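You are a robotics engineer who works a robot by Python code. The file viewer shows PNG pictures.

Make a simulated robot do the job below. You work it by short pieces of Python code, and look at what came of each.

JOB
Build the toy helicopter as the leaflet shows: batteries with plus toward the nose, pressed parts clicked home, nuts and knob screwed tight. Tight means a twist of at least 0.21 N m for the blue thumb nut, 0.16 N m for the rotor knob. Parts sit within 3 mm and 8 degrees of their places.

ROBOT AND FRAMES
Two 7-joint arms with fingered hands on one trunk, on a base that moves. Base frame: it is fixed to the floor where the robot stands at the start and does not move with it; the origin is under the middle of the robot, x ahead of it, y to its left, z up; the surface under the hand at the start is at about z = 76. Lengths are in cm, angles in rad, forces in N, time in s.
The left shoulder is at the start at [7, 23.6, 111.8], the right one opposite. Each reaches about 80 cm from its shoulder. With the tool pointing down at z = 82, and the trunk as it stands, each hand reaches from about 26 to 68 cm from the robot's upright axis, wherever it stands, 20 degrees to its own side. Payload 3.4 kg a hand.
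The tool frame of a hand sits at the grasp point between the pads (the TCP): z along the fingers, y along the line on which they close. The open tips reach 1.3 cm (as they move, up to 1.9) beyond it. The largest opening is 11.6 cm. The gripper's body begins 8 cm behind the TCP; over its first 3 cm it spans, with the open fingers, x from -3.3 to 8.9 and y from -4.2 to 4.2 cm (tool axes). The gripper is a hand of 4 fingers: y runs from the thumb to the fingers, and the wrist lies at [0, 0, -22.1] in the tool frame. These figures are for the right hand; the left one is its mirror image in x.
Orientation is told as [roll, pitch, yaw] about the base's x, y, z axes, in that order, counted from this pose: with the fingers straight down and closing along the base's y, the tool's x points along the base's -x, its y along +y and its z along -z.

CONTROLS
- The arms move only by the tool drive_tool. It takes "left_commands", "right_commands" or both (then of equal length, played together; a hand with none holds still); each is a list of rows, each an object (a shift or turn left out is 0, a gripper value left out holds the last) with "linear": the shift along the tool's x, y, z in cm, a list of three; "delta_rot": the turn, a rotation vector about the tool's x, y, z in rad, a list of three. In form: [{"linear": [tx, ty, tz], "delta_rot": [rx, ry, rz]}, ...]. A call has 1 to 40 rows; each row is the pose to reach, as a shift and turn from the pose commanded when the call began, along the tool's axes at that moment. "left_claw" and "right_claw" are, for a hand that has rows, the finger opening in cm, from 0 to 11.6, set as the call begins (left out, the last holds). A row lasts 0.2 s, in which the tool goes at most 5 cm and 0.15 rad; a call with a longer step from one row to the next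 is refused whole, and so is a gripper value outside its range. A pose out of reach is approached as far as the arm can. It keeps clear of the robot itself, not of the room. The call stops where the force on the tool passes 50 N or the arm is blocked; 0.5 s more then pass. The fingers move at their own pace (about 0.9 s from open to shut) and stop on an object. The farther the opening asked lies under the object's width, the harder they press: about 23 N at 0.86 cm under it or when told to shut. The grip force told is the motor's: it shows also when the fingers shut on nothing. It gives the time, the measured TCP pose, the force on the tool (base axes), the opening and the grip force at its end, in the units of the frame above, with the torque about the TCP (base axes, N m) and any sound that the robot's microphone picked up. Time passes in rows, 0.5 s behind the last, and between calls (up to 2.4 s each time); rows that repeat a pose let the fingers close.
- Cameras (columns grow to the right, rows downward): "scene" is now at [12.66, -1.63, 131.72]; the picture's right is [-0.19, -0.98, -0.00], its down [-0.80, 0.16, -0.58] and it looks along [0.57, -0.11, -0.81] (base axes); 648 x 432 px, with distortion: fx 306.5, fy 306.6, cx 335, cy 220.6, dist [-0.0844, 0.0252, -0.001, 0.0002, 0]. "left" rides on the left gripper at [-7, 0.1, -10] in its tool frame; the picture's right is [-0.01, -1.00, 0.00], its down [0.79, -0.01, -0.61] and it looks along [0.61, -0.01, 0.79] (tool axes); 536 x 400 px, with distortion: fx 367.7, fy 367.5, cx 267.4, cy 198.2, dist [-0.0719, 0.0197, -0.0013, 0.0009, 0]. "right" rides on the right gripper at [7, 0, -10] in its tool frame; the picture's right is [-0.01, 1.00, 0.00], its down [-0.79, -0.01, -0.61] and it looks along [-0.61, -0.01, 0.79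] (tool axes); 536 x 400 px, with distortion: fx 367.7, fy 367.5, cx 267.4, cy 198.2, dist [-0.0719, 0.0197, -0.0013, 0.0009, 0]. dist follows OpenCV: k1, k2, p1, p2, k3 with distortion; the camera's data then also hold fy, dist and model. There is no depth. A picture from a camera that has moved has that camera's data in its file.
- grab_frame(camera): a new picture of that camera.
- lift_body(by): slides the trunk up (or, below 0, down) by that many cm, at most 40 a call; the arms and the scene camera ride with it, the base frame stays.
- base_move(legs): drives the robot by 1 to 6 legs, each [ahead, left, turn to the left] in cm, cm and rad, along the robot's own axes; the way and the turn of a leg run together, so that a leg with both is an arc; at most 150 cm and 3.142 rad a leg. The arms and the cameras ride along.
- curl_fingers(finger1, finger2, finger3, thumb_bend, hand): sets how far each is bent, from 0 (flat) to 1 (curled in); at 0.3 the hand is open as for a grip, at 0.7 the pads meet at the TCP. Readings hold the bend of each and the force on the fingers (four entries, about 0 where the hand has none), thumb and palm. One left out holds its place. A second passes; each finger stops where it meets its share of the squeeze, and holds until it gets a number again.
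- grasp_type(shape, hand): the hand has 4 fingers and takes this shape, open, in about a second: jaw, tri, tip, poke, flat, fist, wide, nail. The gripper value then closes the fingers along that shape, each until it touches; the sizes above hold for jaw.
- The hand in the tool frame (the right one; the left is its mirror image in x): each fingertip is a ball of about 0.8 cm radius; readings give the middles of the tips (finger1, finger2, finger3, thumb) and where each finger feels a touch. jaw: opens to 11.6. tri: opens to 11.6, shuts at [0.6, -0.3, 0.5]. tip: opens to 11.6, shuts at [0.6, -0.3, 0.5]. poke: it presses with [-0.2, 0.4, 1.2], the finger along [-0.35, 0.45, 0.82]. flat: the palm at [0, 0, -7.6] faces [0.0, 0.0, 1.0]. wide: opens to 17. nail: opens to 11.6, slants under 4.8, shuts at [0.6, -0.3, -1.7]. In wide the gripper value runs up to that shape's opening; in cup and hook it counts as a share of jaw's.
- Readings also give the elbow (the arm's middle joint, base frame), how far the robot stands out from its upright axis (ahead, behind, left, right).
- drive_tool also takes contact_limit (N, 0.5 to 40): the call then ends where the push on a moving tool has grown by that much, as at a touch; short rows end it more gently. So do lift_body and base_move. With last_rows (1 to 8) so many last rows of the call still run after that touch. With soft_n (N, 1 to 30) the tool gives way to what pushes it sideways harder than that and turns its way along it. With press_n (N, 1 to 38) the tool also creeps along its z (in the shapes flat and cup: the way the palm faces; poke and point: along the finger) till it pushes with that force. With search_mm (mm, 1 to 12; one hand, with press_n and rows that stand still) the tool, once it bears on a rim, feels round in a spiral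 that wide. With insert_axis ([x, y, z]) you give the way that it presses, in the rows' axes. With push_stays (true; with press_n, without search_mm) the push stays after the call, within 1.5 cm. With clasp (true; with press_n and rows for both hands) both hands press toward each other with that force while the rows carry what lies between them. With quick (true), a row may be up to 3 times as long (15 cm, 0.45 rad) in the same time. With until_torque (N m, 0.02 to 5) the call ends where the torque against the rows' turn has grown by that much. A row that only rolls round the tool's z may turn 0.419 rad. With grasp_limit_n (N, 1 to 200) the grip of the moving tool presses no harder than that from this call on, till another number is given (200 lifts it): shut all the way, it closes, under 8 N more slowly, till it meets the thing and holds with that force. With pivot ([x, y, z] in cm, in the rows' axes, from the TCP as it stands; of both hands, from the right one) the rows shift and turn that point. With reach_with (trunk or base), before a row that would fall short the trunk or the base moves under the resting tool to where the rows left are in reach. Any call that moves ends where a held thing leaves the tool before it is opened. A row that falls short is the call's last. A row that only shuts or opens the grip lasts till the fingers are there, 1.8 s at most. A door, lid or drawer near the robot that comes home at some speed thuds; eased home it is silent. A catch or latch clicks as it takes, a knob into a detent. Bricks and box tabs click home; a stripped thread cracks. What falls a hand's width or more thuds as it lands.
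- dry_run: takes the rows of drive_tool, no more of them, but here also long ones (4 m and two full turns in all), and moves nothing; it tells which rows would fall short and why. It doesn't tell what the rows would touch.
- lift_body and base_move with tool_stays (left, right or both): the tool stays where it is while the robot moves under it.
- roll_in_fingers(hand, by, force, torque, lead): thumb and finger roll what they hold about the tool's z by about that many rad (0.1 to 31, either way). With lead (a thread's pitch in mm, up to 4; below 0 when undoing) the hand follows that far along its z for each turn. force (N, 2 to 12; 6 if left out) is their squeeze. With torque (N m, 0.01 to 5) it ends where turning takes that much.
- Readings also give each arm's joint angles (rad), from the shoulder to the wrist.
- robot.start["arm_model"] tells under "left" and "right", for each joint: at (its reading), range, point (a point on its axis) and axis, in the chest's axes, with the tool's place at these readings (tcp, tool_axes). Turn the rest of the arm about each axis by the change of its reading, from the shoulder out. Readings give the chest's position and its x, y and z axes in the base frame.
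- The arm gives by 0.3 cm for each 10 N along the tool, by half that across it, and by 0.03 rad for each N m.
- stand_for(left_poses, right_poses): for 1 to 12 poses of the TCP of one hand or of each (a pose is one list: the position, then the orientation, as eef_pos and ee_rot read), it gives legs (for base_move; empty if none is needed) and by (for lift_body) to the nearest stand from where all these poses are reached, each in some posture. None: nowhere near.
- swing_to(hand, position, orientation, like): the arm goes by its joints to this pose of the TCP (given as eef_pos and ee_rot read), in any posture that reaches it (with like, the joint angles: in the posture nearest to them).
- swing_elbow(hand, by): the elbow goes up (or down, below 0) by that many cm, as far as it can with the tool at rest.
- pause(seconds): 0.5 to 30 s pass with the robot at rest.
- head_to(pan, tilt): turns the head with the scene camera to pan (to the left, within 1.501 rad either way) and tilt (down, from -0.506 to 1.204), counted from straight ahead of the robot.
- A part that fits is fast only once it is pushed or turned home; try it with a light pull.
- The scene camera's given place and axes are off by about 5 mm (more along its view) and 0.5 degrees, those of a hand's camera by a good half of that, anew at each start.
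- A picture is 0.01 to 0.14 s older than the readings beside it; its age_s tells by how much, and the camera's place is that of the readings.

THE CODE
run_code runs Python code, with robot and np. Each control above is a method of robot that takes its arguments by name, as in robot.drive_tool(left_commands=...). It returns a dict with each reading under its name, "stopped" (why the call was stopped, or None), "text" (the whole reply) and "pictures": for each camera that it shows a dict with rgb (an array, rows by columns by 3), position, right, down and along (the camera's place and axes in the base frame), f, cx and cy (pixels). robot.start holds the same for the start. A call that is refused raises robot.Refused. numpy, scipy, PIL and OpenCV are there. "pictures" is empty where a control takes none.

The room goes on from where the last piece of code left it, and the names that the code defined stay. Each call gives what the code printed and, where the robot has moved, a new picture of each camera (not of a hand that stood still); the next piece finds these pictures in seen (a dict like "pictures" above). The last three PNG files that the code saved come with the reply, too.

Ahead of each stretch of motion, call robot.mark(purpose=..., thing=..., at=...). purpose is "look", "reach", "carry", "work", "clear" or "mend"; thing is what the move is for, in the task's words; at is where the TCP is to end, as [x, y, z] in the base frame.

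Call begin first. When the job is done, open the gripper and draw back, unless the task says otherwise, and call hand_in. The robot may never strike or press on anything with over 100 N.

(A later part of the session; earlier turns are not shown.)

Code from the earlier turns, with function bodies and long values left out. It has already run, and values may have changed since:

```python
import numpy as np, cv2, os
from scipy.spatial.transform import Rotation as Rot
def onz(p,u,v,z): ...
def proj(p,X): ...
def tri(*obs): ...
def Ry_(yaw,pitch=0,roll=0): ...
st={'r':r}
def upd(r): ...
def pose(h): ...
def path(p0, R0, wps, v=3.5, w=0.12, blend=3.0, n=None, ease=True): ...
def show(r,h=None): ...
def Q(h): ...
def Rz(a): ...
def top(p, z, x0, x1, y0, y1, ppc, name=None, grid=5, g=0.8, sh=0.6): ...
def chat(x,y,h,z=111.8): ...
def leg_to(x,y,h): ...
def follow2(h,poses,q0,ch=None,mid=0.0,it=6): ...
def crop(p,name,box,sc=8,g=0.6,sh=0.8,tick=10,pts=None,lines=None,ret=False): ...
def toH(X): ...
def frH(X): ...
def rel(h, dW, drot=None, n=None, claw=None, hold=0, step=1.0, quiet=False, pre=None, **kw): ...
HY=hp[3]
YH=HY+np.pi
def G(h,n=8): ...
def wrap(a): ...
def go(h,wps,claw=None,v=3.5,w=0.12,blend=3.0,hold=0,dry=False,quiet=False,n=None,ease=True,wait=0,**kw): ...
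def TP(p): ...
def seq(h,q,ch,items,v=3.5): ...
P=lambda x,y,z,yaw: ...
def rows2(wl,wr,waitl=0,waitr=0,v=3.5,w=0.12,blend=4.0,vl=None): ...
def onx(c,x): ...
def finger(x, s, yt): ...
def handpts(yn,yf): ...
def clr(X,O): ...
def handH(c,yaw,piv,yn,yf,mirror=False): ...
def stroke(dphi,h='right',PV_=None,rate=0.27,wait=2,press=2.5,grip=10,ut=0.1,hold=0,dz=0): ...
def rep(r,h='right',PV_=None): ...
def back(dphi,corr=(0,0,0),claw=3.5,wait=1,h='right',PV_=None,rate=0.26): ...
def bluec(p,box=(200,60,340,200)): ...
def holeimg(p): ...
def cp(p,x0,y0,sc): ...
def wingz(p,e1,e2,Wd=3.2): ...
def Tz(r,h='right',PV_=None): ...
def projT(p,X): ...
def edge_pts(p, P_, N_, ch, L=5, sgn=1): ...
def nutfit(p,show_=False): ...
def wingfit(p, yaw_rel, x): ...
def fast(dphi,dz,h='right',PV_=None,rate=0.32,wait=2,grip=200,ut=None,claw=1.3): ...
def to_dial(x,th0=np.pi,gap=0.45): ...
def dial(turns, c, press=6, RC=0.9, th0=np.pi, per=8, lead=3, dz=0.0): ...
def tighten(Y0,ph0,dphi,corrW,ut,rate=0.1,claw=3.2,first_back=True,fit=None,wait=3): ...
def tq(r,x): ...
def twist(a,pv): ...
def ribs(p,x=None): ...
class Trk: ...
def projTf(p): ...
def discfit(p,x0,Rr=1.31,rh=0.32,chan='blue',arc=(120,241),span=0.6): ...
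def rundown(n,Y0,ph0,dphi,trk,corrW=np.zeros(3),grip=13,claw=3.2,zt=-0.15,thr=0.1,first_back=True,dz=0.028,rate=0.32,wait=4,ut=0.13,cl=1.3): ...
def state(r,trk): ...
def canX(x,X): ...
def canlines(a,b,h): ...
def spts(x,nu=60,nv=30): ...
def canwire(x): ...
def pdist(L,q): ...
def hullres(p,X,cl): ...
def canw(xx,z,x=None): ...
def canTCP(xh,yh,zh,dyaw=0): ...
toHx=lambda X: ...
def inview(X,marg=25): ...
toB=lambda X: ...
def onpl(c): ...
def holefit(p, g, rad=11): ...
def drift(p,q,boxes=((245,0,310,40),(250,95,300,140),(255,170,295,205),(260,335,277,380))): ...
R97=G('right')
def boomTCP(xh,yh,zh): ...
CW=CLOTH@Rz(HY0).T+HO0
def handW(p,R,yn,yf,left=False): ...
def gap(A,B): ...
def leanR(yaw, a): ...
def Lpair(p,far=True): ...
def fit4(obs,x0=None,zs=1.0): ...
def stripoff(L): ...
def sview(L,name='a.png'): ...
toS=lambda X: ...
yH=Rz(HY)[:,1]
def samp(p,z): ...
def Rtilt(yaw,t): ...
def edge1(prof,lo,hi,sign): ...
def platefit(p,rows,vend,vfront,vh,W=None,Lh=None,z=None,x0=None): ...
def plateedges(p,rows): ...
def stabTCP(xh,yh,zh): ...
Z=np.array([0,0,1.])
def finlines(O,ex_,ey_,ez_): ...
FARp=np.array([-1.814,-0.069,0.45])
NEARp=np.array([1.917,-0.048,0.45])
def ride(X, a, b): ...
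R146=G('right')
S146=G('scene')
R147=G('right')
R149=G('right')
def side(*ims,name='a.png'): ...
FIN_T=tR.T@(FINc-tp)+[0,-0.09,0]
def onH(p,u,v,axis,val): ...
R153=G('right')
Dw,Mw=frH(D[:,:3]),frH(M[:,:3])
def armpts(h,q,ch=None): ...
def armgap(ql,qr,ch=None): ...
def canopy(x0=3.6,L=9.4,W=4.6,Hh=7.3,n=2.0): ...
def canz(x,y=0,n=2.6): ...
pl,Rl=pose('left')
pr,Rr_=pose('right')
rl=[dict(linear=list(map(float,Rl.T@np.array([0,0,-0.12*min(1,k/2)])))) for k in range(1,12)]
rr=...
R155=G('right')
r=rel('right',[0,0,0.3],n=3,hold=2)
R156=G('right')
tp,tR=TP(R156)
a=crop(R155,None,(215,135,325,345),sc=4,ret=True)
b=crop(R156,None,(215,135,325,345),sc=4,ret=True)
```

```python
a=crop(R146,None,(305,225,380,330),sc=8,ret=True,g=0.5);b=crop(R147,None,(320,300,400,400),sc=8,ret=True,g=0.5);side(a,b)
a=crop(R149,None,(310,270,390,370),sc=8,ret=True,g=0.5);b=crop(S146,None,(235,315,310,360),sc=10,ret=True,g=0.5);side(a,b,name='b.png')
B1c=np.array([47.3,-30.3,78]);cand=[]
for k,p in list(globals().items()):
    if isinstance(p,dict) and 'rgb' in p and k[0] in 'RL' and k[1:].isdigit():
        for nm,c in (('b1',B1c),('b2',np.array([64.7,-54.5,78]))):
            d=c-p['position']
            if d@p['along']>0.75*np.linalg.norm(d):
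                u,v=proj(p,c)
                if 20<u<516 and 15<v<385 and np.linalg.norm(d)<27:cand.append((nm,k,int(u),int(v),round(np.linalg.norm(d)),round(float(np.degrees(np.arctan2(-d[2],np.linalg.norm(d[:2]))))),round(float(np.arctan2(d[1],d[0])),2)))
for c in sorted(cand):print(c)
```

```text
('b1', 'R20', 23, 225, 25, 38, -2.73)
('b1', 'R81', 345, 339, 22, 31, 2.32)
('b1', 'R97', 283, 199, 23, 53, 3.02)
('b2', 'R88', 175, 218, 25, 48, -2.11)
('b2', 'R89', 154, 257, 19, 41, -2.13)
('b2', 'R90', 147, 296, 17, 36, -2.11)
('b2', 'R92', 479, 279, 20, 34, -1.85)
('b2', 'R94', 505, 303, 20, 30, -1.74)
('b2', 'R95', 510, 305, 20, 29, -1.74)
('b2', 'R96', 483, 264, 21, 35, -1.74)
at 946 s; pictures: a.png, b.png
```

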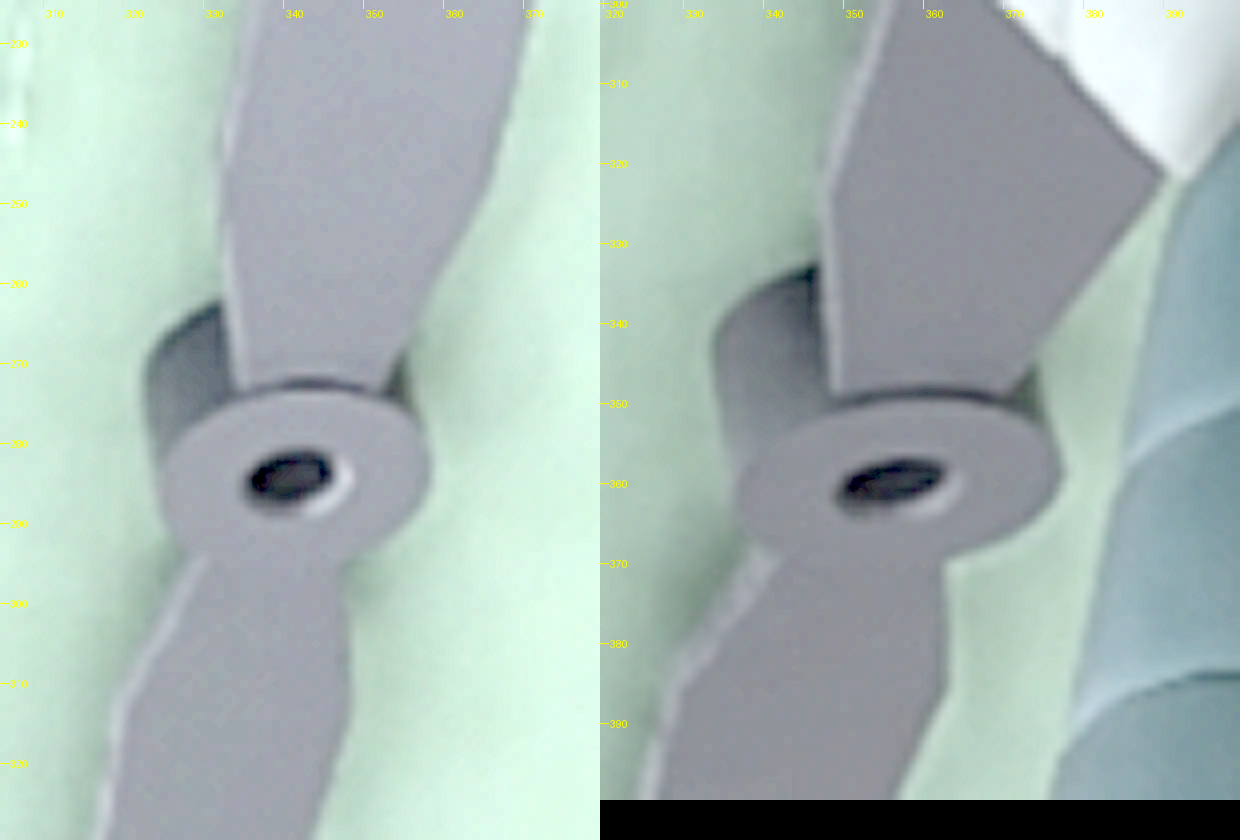

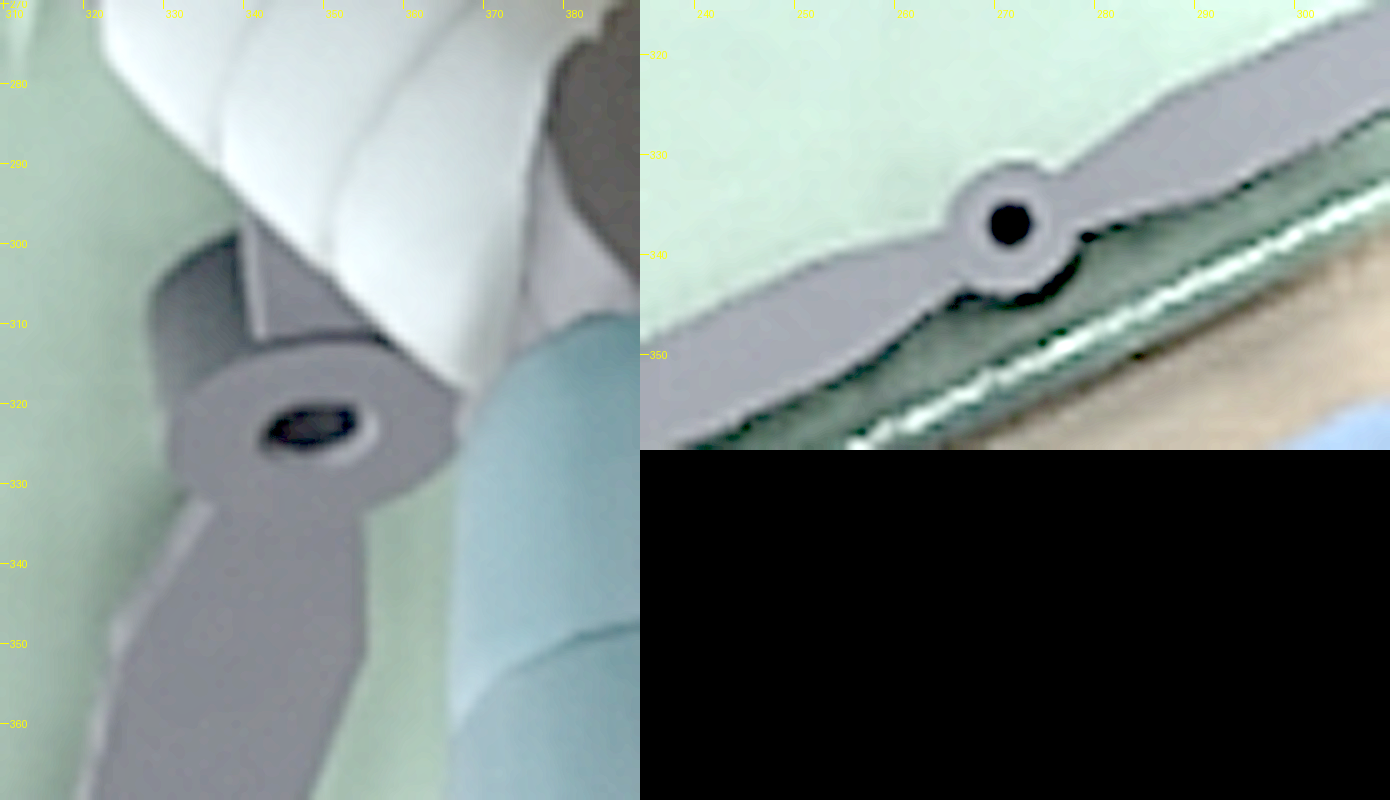

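```python
A=cp(R146,305,225,8);B=lambda x,y:cp(R147,320,300,8)(x-600,y)
pts=dict(hole=((296,480),(896,486)),rootL=((247,390),(842,396)),rootR=((382,392),(1008,395)),wideL=((230,185),(835,200)),wideR=((494,170),(1165,178)),farL=((205,560),(780,562)),farR=((341,568),(943,563)),fwL=((133,695),(683,690)),fwR=((352,705),(948,685)))
X={}
for k,(a,b) in pts.items():X[k],e=tri(A(*a),B(*b));print(k,X[k].round(2),e)
zt=X['hole'][2];H2=X['hole']
print('hub dia',np.linalg.norm(onz(*A(160,490),zt)-onz(*A(431,462),zt)),'hole',np.linalg.norm(onz(*A(246,485),zt)-onz(*A(332,475),zt)),'chamfer',np.linalg.norm(onz(*A(240,490),zt)-onz(*A(354,475),zt)))
t1=onz(R146,375,113.5,zt-0.15);t2=onz(R146,322,372,zt-0.15);print(t1,t2,np.linalg.norm(t1-t2),(t1+t2)/2)
d=t2-t1;az2=np.arctan2(d[1],d[0]);print(az2)
for k in X:print(k,(Rz(-az2)@(X[k]-H2)).round(2))
# blade 1 from the scene picture, corrected by blade 2 in the same picture
s2=onz(S146,313,229.5,zt);s1=onz(S146,271.2,336.6,zt);print(s2,s1)
top(R97,zt,40,56,-46,-14,30,'a.png');top(S146,zt,38,72,-72,-12,18,'b.png')
```

```text
hole [ 65.   -55.1   77.83] [0.08, 0.08]
rootL [ 65.38 -56.37  77.68] [0.08, 0.08]
rootR [ 64.04 -55.99  77.62] [0.06, 0.06]
wideL [ 65.33 -59.2   77.67] [0.08, 0.08]
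wideR [ 62.85 -58.75  77.52] [0.04, 0.04]
farL [ 66.02 -54.11  77.9 ] [0.09, 0.09]
farR [ 64.62 -53.48  77.74] [0.07, 0.07]
fwL [ 66.98 -52.22  78.06] [0.12, 0.12]
fwR [ 64.6  -51.02  77.7 ] [0.06, 0.06]
hub dia 2.702188661906876 hole 0.858932668505223 chamfer 1.1407890564182006
[ 62.071 -69.334  77.684] [ 67.783 -41.14   77.684] 28.766711858538518 [ 64.927 -55.237  77.684]
1.3708953695927142
hole [0. 0. 0.]
rootL [-1.16 -0.62 -0.16]
rootR [-1.06  0.76 -0.22]
wideL [-3.95 -1.13 -0.17]
wideR [-4.    1.39 -0.32]
farL [ 1.17 -0.8   0.06]
farR [ 1.51  0.7  -0.1 ]
fwL [ 3.22 -1.37  0.22]
fwR [ 3.92  1.2  -0.14]
[ 63.992 -54.376  77.834] [ 46.775 -30.256  77.834]
at 946 s; pictures: a.png, b.png
```

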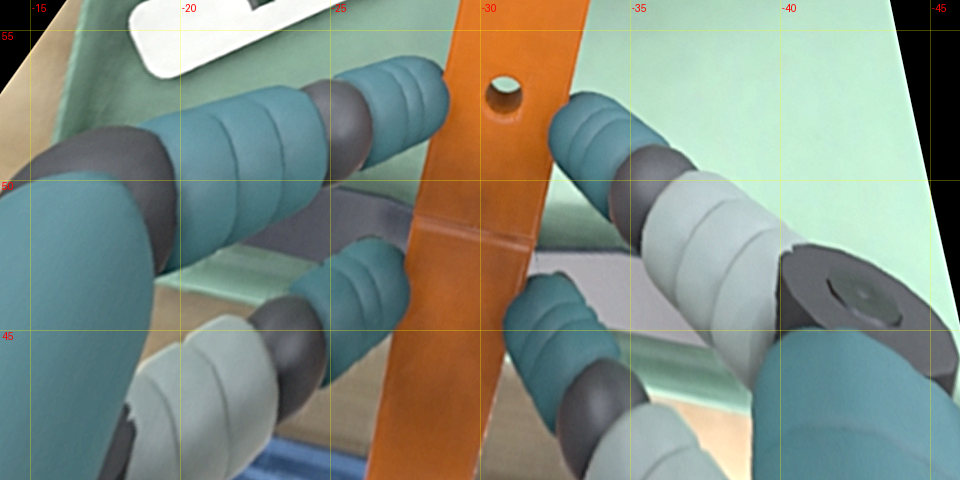

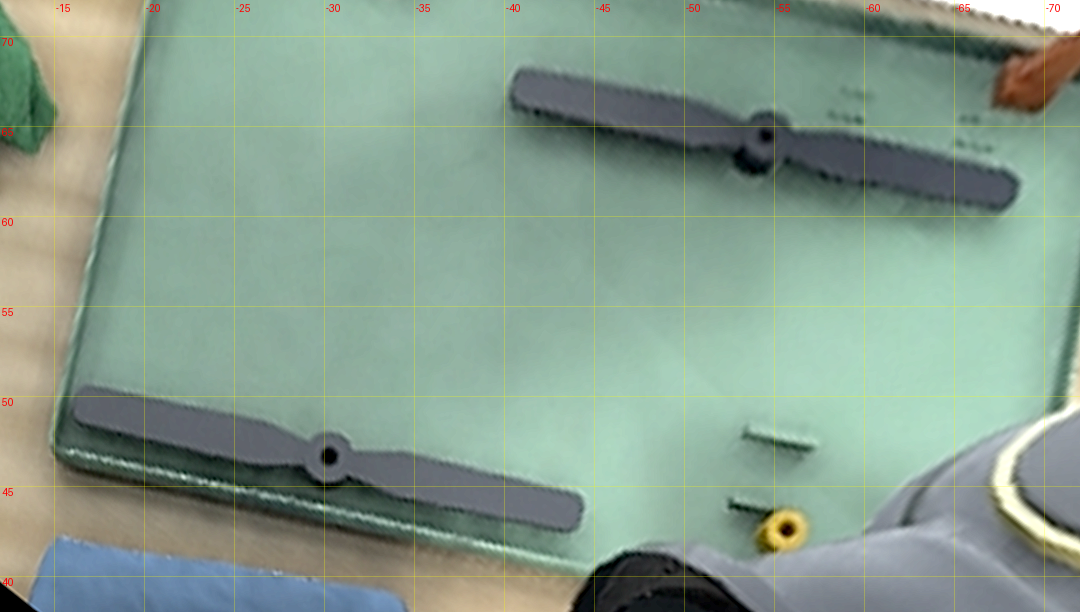

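```python
zt2=78.0
H2=(onz(R146,341.6,284.6,zt2));print(H2,onz(R147,356.5,360.3,zt2))
YL=HY+np.radians(57)+2*np.pi;YU=HY-np.radians(35)+2*np.pi;print(YL,YU)
y2=az2+np.pi
MT=frH([1.6,0,13.95]);print(MT)
pr,Rr_=pose('right')
wr=[(pr+[0,0,4.5],Rr_),P(57.5,3,93,4.2),P(60,-25,91,4.4),P(H2[0],H2[1],83,y2)]
Rob=Rot.from_rotvec(-0.5*yH).as_matrix()@Ry_(YH);print(Rob[:,2]@Rz(HY))
pl,Rl=pose('left')
wl=[(pl+Z*3-yH*1.5,Rl),(frH([3,-9,14]),Ry_(YH)),(frH([-10,-12,16]),Rot.from_rotvec(-0.25*yH).as_matrix()@Ry_(YH)),(frH([-18,0,16]),Rob)]
psr=path(pr,Rr_,wr,3.8,0.12,5);psl=path(pl,Rl,wl,2.4,0.12,5);print(len(psr),len(psl))
n=max(len(psr),len(psl));psr+=[psr[-1]]*(n-len(psr));psl+=[psl[-1]]*(n-len(psl))
orr=follow2('right',psr,Q('right'));ol=follow2('left',psl,Q('left'))
print('R',max(x[1] for x in orr),min(x[2] for x in orr),orr[-1][0],'L',max(x[1] for x in ol),min(x[2] for x in ol),ol[-1][0])
print('armgap',[round(armgap(a[0],b[0])) for a,b in zip(ol,orr)])
print('mast',min(clr(handW(a,b,1,1,True),Mw) for a,b in psl),'cloth',min(clr(handW(a,b,1,1,True),CW) for a,b in psl),min(clr(handW(a,b,2,2),CW) for a,b in psr))
q=seq('right',orr[-1][0],None,[('down',[P(H2[0],H2[1],78.05,y2)]),('carry',[P(H2[0]-2,H2[1]+3,86,y2),P(54,-22,97,4.8),P(MT[0],MT[1],96.5,YL)]),('lower',[P(MT[0],MT[1],89.3,YL)]),('up',[P(MT[0],MT[1],96,YL)]),('spacer',[P(52,-20,96,4.2),P(46,-50,86,3.3),P(43.5,-56,78,3.0)]),('carry',[P(46,-50,86,3.2),P(50,-20,97,3.4),P(MT[0],MT[1],96.5,3.5)]),('b1',[P(50,-15,96,4.2),P(47.2,-30.4,84,4.5),P(47.2,-30.4,78,4.5)]),('carry',[P(48,-28,90,4.4),P(48,-15,97,4.0),P(MT[0],MT[1],96.5,YU)])])
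```

```text
[ 64.937 -55.309  78.   ] [ 65.105 -55.416  78.   ]
5.057910327935323 3.4522074161005394
[44.306  5.052 93.383]
[ 0.479  0.    -0.878]
25 19
R 0.011742353994565807 0.020000000000000018 [ 1.005  1.645 -1.646  1.043 -1.174  1.054 -2.982] L 3.9450753877252275e-12 0.18376167717718062 [ 1.459  0.391 -1.558  1.305 -1.166  1.569 -0.109]
armgap [17, 20, 22, 23, 22, 21, 21, 22, 25, 29, 33, 37, 40, 43, 45, 47, 47, 47, 47, 47, 47, 47, 47, 47, 47]
mast 2.6300844484941748 cloth 8.205137340666699 5.91131985827919
down       err 0.0 marg 0.02 leaf 20.0 [ 0.89  1.51 -1.7   0.9  -1.02  0.94 -2.98] [ 43. -42. 117.]
carry      err 3.5 marg 0.02 leaf 20.0 [ 1.19  0.59 -1.3   2.37 -1.76  1.82 -1.41] [ 56. -22. 112.]
lower      err 0.0 marg 0.14 leaf 32.3 [ 1.08  0.63 -1.47  2.33 -1.99  1.7  -1.47] [ 55. -23. 109.]
up         err 0.0 marg 0.14 leaf 32.5 [ 1.18  0.59 -1.31  2.37 -1.78  1.82 -1.41] [ 56. -22. 111.]
spacer     err 4.6 marg 0.02 leaf 10.0 [ 1.22  2.17 -2.17  1.58 -1.28  0.7  -1.86] [ 26. -45. 123.]
carry      err 6.9 marg 0.02 leaf 10.7 [ 1.03  0.54 -1.17  2.37 -1.84  1.96  0.12] [ 55. -21. 108.]
b1         err 6.8 marg 0.02 leaf 18.8 [ 0.58  1.91 -1.61  2.31 -2.16  0.66 -1.88] [ 36. -44. 125.]
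carry      err 9.7 marg 0.02 leaf 19.5 [ 0.99  0.53 -1.14  2.37 -1.86  1.99  0.15] [ 54. -21. 107.]
at 946 s; pictures: none, as the robot has not moved
```

```python
H2=np.array([64.97,-55.33,78.0]);y2=az2;YL=float(wrap(YL-np.pi));print(YL,y2)
b0=st['r']['robot x, y, heading'];print(b0,st['r']['chest position'])
KN=np.array([75.3,-34.4,78.6]);SP=np.array([42.93,-56.1,78.0]);H1=np.array([47.2,-30.4,78.0])
for B3 in [(11.2,-3.0,0.36),(11.5,-5.5,0.36)]:
    print(B3)
    hr=ride(H2+[0,0,5],B3,b0);hl=ride(frH([-18,0,16]),B3,b0)
    wr=[(pr+[0,0,4.5],Rr_),P(57.5,3,93,3.3),P(62,-25,91,2.2),P(*hr,y2)]
    wl=[(pl+Z*3-yH*1.5,Rl),(frH([3,-9,14]),Ry_(YH)),(frH([-10,-12,16]),Rot.from_rotvec(-0.25*yH).as_matrix()@Ry_(YH)),(hl,Rob)]
    psr=path(pr,Rr_,wr,3.8,0.12,5);psl=path(pl,Rl,wl,2.4,0.12,5)
    n=max(len(psr),len(psl));psr+=[psr[-1]]*(n-len(psr));psl+=[psl[-1]]*(n-len(psl))
    orr=follow2('right',psr,Q('right'));ol=follow2('left',psl,Q('left'))
    print(n,'R',round(max(x[1] for x in orr),2),round(min(x[2] for x in orr),2),orr[-1][0],'L',round(max(x[1] for x in ol),2),round(min(x[2] for x in ol),2),ol[-1][0],'gap',min(armgap(a[0],b[0]) for a,b in zip(ol,orr)))
    ch=chat(*B3,119.5)
    q=seq('right',orr[-1][0],ch,[('down',[P(H2[0],H2[1],78.05,y2)]),('carry',[P(H2[0]-2,H2[1]+3,86,y2),P(55,-20,97,1.7),P(MT[0],MT[1],96.5,YL)]),('lower',[P(MT[0],MT[1],89.3,YL)]),('up',[P(MT[0],MT[1],96,YL)]),('spacer',[P(56,-22,95,1.9),P(48,-50,86,1.9),P(43.5,-54,78,1.5)]),('carry',[P(48,-50,86,1.7),P(56,-22,95,2.4),P(MT[0],MT[1],96.5,3.0)]),('b1',[P(55,-15,94,2.2),P(50,-29,84,1.5),P(47.2,-30.4,78,1.36)]),('carry',[P(49,-30,83,1.36),P(56,-20,95,1.0),P(MT[0],MT[1],96.5,YU-np.pi)]),('knob',[P(56,-15,96,1),P(74,-33,86,1.3),P(75,-33,78.5,1.4)]),('carry',[P(70,-30,90,1.4),P(52,-10,98,1.4),P(MT[0],MT[1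],96.5,1.4)]),('turn',[P(MT[0],MT[1],95,3.0)]),('turn',[P(MT[0],MT[1],95,1.0)])])
```

```text
1.91631767434553 1.3708953695927142
[15.51, 1.67, 0.36] [15.64, 1.47, 119.7]
(11.2, -3.0, 0.36)
26 R 0.0 0.25 [ 0.727  1.54  -1.243  1.044 -1.313  1.118  0.001] L 0.0 0.18 [ 1.473  0.275 -1.559  0.934 -1.169  1.677 -0.34 ] gap 17.465479885973313
down       err 0.0 marg 0.87 leaf 16.0 [ 0.68  1.42 -1.28  0.9  -1.27  1.04 -0.06] [ 40. -46. 115.]
carry      err 0.0 marg 0.06 leaf 16.5 [ 1.07  0.43 -1.16  2.13 -1.88  1.95  1.56] [ 51. -23. 108.]
lower      err 0.0 marg 0.09 leaf 27.7 [ 0.97  0.47 -1.29  2.08 -2.05  1.8   1.49] [ 50. -24. 106.]
up         err 0.0 marg 0.06 leaf 27.9 [ 1.06  0.43 -1.17  2.13 -1.89  1.94  1.55] [ 51. -23. 108.]
spacer     err 0.0 marg 0.07 leaf 11.3 [ 0.73  2.03 -1.85  1.78 -1.25  0.51 -0.07] [ 28. -49. 126.]
carry      err 0.0 marg 0.02 leaf 12.2 [ 1.03  0.41 -1.12  2.13 -1.91  1.99  0.46] [ 51. -23. 107.]
b1         err 0.0 marg 0.02 leaf 16.5 [ 0.26  1.76 -1.15  2.27 -2.08  0.8   1.34] [ 36. -48. 122.]
carry      err 1.3 marg 0.02 leaf 16.6 [ 0.96  0.38 -1.07  2.13 -1.96  1.99  2.98] [ 50. -22. 106.]
knob       err 0.7 marg 0.02 leaf 17.3 [ 0.79  0.99 -0.93  0.99 -1.89  1.32  0.44] [ 46. -38. 109.]
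carry      err 0.0 marg 0.02 leaf 17.5 [ 1.03  0.41 -1.13  2.13 -1.9   1.98  2.06] [ 51. -23. 107.]
turn       err 0.0 marg 0.03 leaf 28.8 [ 1.15  0.47 -1.28  2.12 -1.84  1.83  0.49] [ 52. -24. 110.]
turn       err 0.0 marg 0.02 leaf 28.4 [ 0.97  0.41 -1.12  2.12 -1.97  1.99  2.43] [ 50. -23. 106.]
(11.5, -5.5, 0.36)
26 R 0.0 0.25 [ 0.718  1.579 -1.243  1.18  -1.345  1.093  0.107] L 0.0 0.18 [ 1.477  0.315 -1.564  0.923 -1.169  1.697 -0.388] gap 17.458695156948618
down       err 0.0 marg 0.96 leaf 16.0 [ 0.67  1.47 -1.29  1.05 -1.31  1.01  0.06] [ 40. -49. 116.]
carry      err 0.0 marg 0.07 leaf 16.6 [ 1.1   0.34 -1.19  2.04 -1.89  1.94  1.57] [ 51. -23. 109.]
lower      err 0.0 marg 0.10 leaf 26.6 [ 1.    0.39 -1.32  2.   -2.05  1.79  1.51] [ 50. -24. 106.]
up         err 0.0 marg 0.08 leaf 26.8 [ 1.09  0.35 -1.2   2.04 -1.9   1.93  1.56] [ 51. -23. 108.]
spacer     err 0.0 marg 0.08 leaf 11.6 [ 0.69  2.04 -1.81  1.88 -1.38  0.48  0.09] [ 29. -51. 127.]
carry      err 0.0 marg 0.03 leaf 12.5 [ 1.06  0.33 -1.16  2.04 -1.92  1.98  0.47] [ 51. -23. 108.]
b1         err 0.0 marg 0.03 leaf 15.8 [ 0.25  1.69 -1.1   2.3  -2.13  0.88  1.42] [ 37. -50. 121.]
carry      err 1.5 marg 0.02 leaf 16.1 [ 0.98  0.29 -1.08  2.05 -2.    1.99  2.98] [ 50. -22. 106.]
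knob       err 0.9 marg 0.02 leaf 17.1 [ 0.81  0.98 -0.96  1.05 -1.89  1.33  0.51] [ 47. -40. 109.]
carry      err 0.0 marg 0.04 leaf 17.2 [ 1.07  0.33 -1.16  2.04 -1.91  1.97  2.07] [ 51. -23. 108.]
turn       err 0.0 marg 0.05 leaf 27.5 [ 1.19  0.39 -1.31  2.04 -1.84  1.82  0.5 ] [ 52. -24. 111.]
turn       err 0.0 marg 0.03 leaf 27.2 [ 1.    0.32 -1.15  2.04 -1.99  1.98  2.44] [ 50. -23. 106.]
at 946 s; pictures: none, as the robot has not moved
```

```python
B3=(11.5,-5.0,0.36)
hr=ride(H2+[0,0,5],B3,b0);hl=ride(frH([-18,0,16]),B3,b0)
wr=[(pr+[0,0,5],Rr_),P(57.5,3,93,3.3),P(62,-25,91,2.2),P(*hr,y2)]
wl=[(pl+Z*3-yH*1.5,Rl),(frH([3,-9,14]),Ry_(YH)),(frH([-10,-12,16]),Rot.from_rotvec(-0.25*yH).as_matrix()@Ry_(YH)),(hl,Rob)]
a=rows2(wl,wr,waitl=3,waitr=3,v=3.8,w=0.12,blend=4,vl=2.4);print(len(a['left_commands']))
d=robot.dry_run(**a);print(d['text'])
if 'every row is in reach' in d['text'] and 'short' not in d['text']:
    robot.mark(purpose='reach',thing='lower rotor blade',at=[float(H2[0]),float(H2[1]),78.1])
    r=upd(robot.drive_tool(**a,right_claw=2.8,left_claw=3.6));show(r)
    r=upd(robot.base_move(legs=[leg_to(*B3)]));show(r);print(r['robot x, y, heading'],r['right_elbow'],r['chest position'])
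    R157=G('right');L157=G('left');S157=G('scene')
    crop(R157,'a.png',(168,20,368,220),sc=5,pts=[H2]);crop(L157,'b.png',(0,0,536,400),sc=2,tick=50,pts=[MT,frH([1.6,0,8.4])])
```

```text
29
every row is in reach
left fingertips at the last pose, as now bent (base frame): [[61.0, 28.5, 93.6], [59.1, 25.8, 95.4], [59.8, 25.3, 95.4], [61.7, 27.9, 93.5]]
right fingertips at the last pose, as now bent (base frame): [[67.8, -50.3, 82.6], [68.3, -46.5, 82.6], [70.1, -46.9, 82.6], [68.8, -50.5, 82.7]]
left pos [60.48, 27.13, 94.84] rot [0.004, 0.504, 0.919] F [0.1, 0.3, 1.2] T [-0.02, 0.0, -0.01] w 3.51 gf 0.0
right pos [68.71, -48.43, 82.92] rot [0.002, -0.003, 1.369] F [0.2, 0.6, 0.1] T [0.02, -0.03, -0.02] w 2.77 gf 0.1
  t 954.8 stopped: None ["left joints allow a turn about the tool's z of: [2.618, -3.491]", "right joints allow a turn about the tool's z of: [2.793, -2.967]"]
left pos [56.43, 20.53, 94.81] rot [0.004, 0.506, 0.919] F [0.3, 1.2, -0.1] T [-0.01, 0.01, 0.0] w 3.51 gf 0.0
right pos [65.01, -55.06, 82.93] rot [0.002, -0.003, 1.369] F [-0.3, 0.2, 0.1] T [0.0, 0.0, 0.01] w 2.77 gf 0.1
  t 956.6 stopped: None []
[11.41, -5.31, 0.357] [37.83, -49.88, 118.7] [11.84, -5.23, 119.44]
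at 957 s; pictures: scene, right, left, a.png, b.png
```

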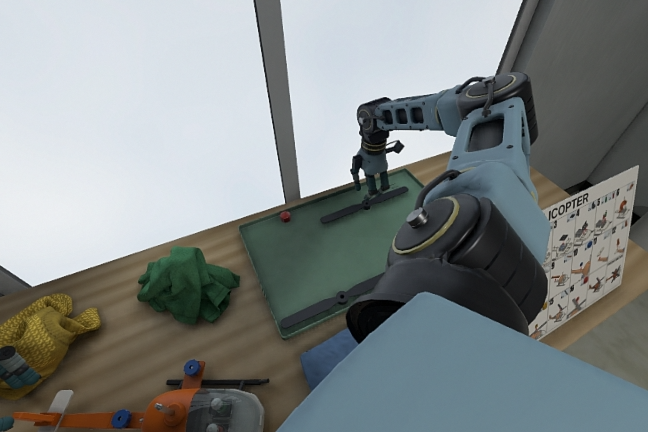

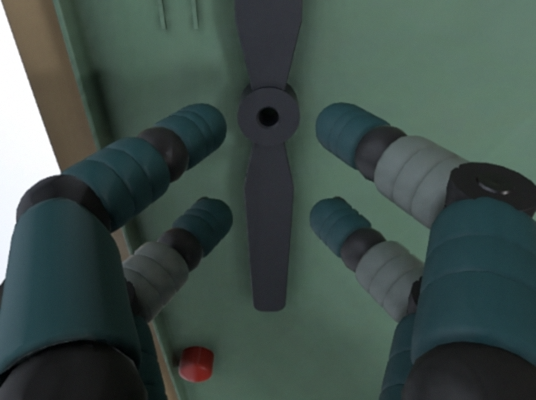

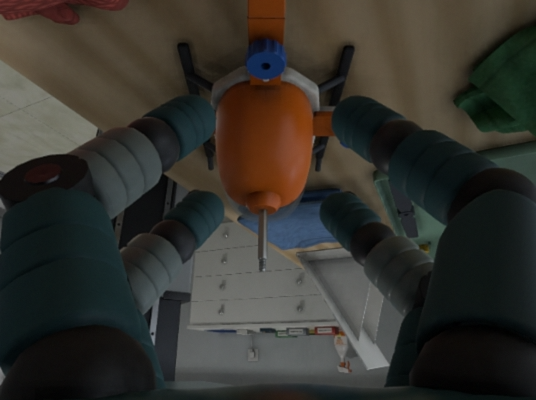

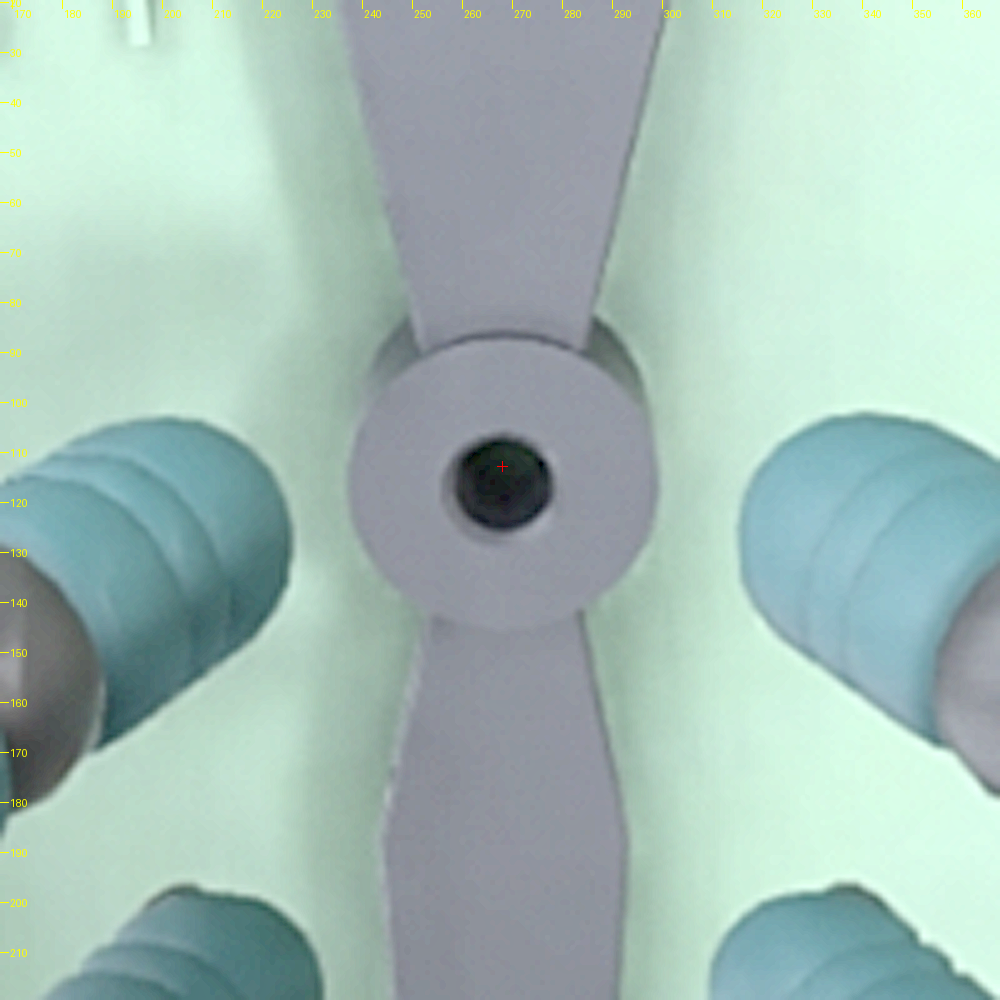

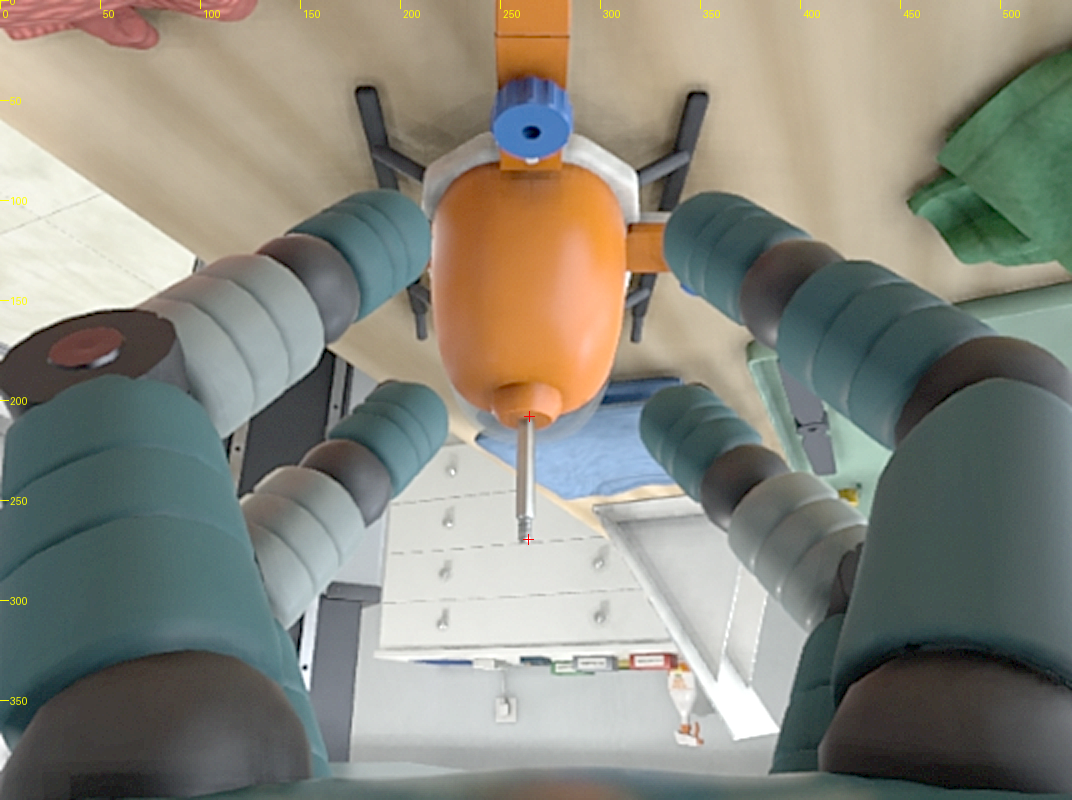

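```python
X_,e=tri((R157,268.2,116.7),A(296,480),B(896,486));print(X_,e)
X1,e=tri((R157,268.2,116.7),A(296,480));print(X1,e)
for z in (77.8,77.9,78.0,78.1):
    print(z,'dia',np.linalg.norm(onz(R157,237.2,116.5,z)-onz(R157,299.3,116.5,z)).round(3),onz(R157,268.2,116.7,z).round(2),onz(*A(296,480),z).round(2))
def circ(c,r,n=40):
    t=np.linspace(0,2*np.pi,n);return np.c_[c[0]+r*np.cos(t),c[1]+r*np.sin(t),np.full(n,c[2])]
def bladelines(c,az,R_=1.3,hh=1.5,th=0.3,dz=0.1):
    M=Rz(az);L=[circ(c,R_),circ(c,0.43),circ(c-Z*hh,R_)]
    for s in (1,-1):
        for z in (-dz,-dz-th):
            L.append(np.array([[1.1,.66,z],[3.9,1.25,z],[14.3,1.1,z],[14.3,-1.1,z],[3.9,-1.25,z],[1.1,-.66,z]])*[s,1,1]@M.T+c)
    return L
H2=onz(R157,268.2,116.7,77.95)
tip=onz(R157,269.5,311,77.85);d=tip-H2;print(np.arctan2(d[1],d[0]),np.linalg.norm(d));tn=onz(R157,268.3,20,77.85);d=tip-tn;az2=float(np.arctan2(d[1],d[0]));print(az2)
crop(R157,'a.png',(218,60,318,200),sc=7,lines=bladelines(H2,az2,hh=1.45))
a=crop(R146,None,(305,225,380,330),sc=8,ret=True,g=0.5,lines=bladelines(onz(*A(296,480),77.95),az2,hh=1.45));b=crop(R147,None,(320,300,400,400),sc=8,ret=True,g=0.5,lines=bladelines(onz(*B(896,486),77.95),az2,hh=1.45));side(a,b,name='b.png')
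```

```text
[ 65.006 -55.079  77.821] [0.01, 0.08, 0.07]
[ 64.97  -55.1    77.844] [0.05, 0.05]
77.8 dia 2.775 [ 65.02 -55.07  77.8 ] [ 64.92 -55.07  77.8 ]
77.9 dia 2.757 [ 65.01 -55.11  77.9 ] [ 64.93 -55.19  77.9 ]
78.0 dia 2.739 [ 65.   -55.16  78.  ] [ 64.94 -55.31  78.  ]
78.1 dia 2.721 [ 64.99 -55.2   78.1 ] [ 64.95 -55.44  78.1 ]
1.365390151481776 14.33232837095187
1.3639333799052609
at 957 s; pictures: a.png, b.png
```

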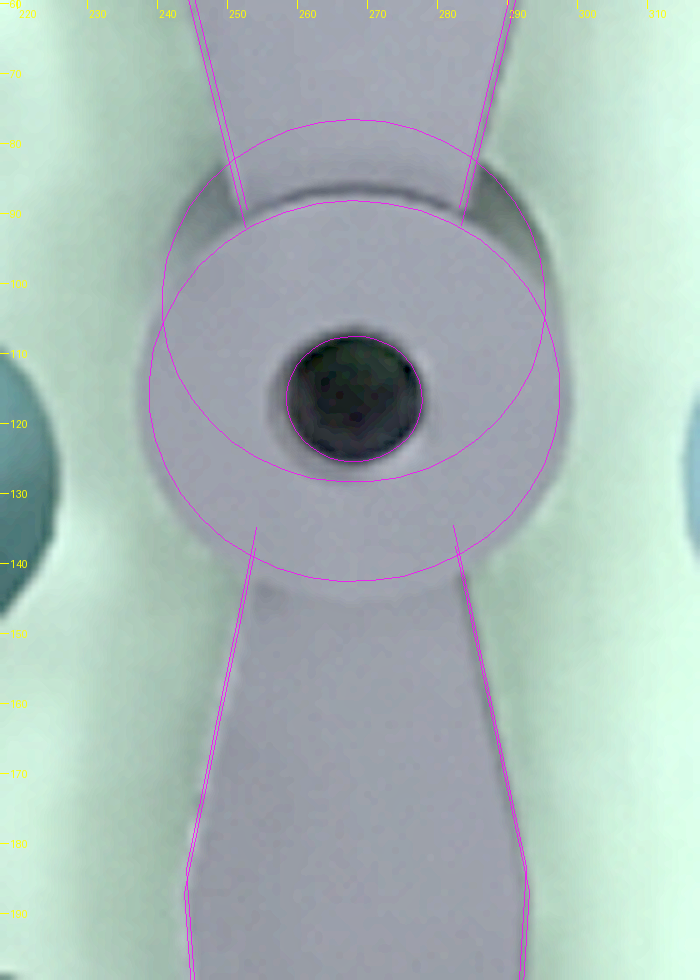

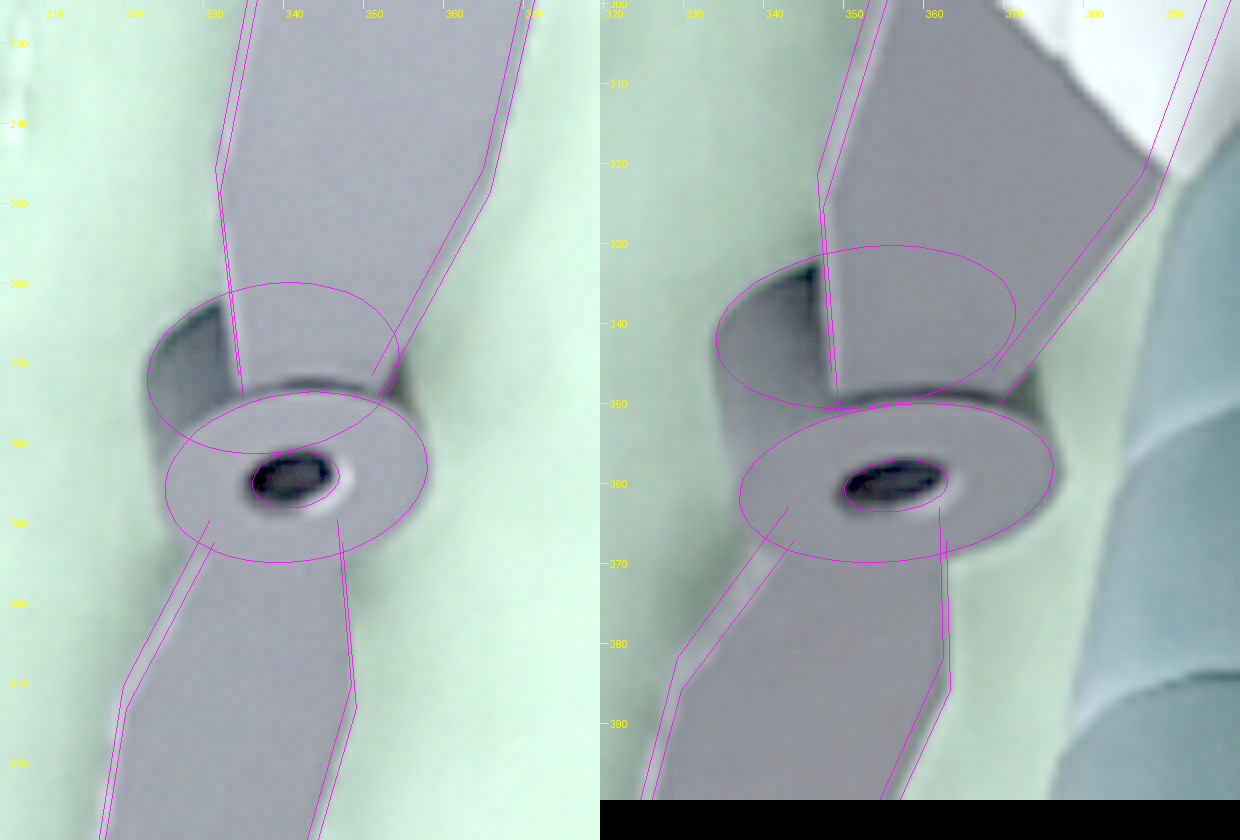

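```python
H2=onz(R157,268.2,116.4,77.83);MID=(NEARp+FARp)/2
Rg=Ry_(az2);TG=H2-Z*0.35-Rg@MID
tp,tR=TP(R157);off=pose('right')[0]-tp;print(TG,off)
r=go('right',[(TG+off,Rg)],claw=2.4,v=1.3)
R158=G('right');print(TP(R158),TG)
BL=lambda c,az:bladelines(c,az,R_=1.39,hh=1.37)
crop(R158,'a.png',(188,90,348,250),sc=6,lines=BL(H2,az2))
```

```text
[ 64.967 -55.031  77.93 ] [ 0.077 -0.092 -0.064]
right pos [65.1, -55.17, 77.85] rot [0.002, -0.005, 1.369] F [-0.2, -0.3, 0.3] T [-0.02, -0.03, 0.01] w 2.36 gf 0.1
  t 958.2 stopped: None ["right joints allow a turn about the tool's z of: [2.793, -2.967]"]
(array([ 64.935, -55.196,  77.955]), array([[-0.202, -0.979, -0.001],
       [-0.979,  0.202,  0.006],
       [-0.006,  0.002, -1.   ]])) [ 64.967 -55.031  77.93 ]
at 958 s; pictures: scene, right, a.png
```

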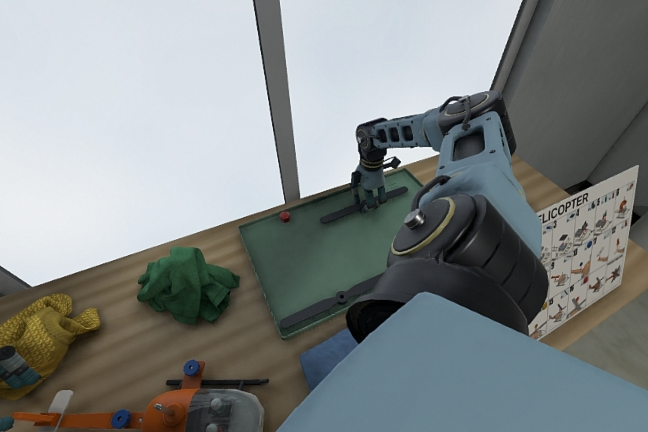

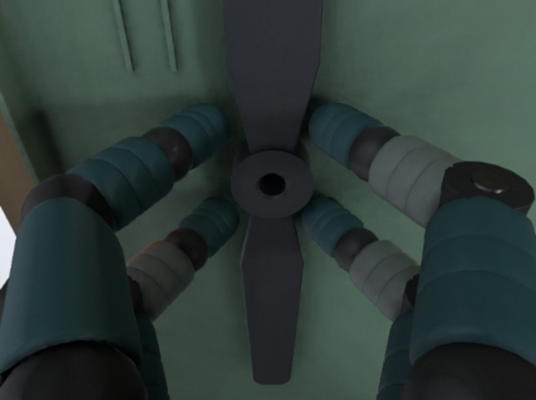

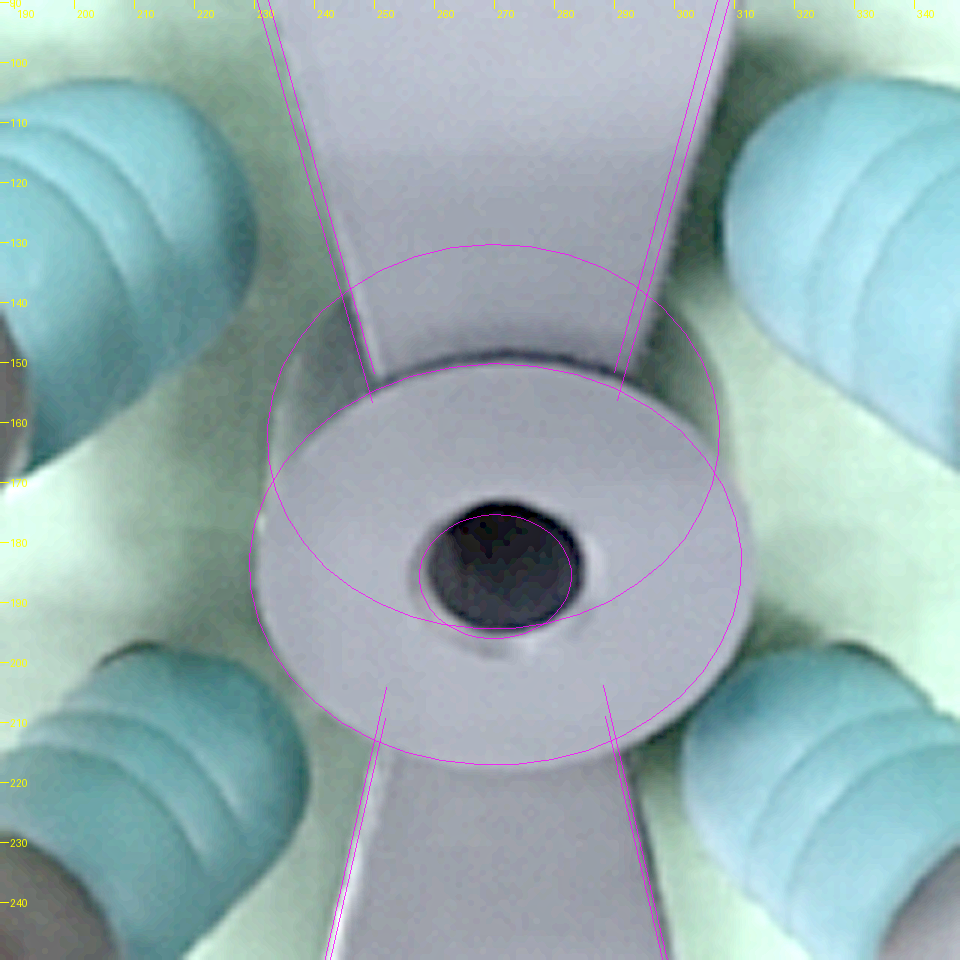

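```python
r=upd(robot.drive_tool(right_commands=[dict(linear=[0,0,0])]*3,right_claw=0,grasp_limit_n=12));show(r,'right');print(r['right_finger forces'],r.get('right_touch'),r['right_fingertips'])
R159=G('right')
ok=min(r['right_finger forces'][:4])>2
if ok:
    robot.mark(purpose='carry',thing='lower rotor blade',at=[float(MT[0]),float(MT[1]),89.3])
    r=rel('right',[0,0,2.4],step=0.8);print(r.get('right_touch'))
R160=G('right')
a=crop(R159,None,(208,90,328,250),sc=5,ret=True);b=crop(R160,None,(208,90,328,250),sc=5,ret=True);side(a,b)
```

```text
right pos [65.09, -55.16, 77.84] rot [0.002, -0.003, 1.369] F [-0.6, -1.0, -0.6] T [-0.03, -0.01, 0.02] w 1.39 gf 12.3
  t 959.4 stopped: None ["right joints allow a turn about the tool's z of: [2.793, -2.967]"]
[11.1, 11.1, 10.8, 0.0, 11.2, 0.0] [[2.03, 0.9, 0.47], [-1.99, 0.91, 0.4], [-1.95, -0.65, 0.41], [1.9, -0.81, 0.45]] [[1.94, 1.48, 0.36], [-1.94, 1.44, 0.37], [-1.9, -1.32, 0.38], [1.79, -1.3, 0.46]]
at 959 s; pictures: scene, right, a.png
```

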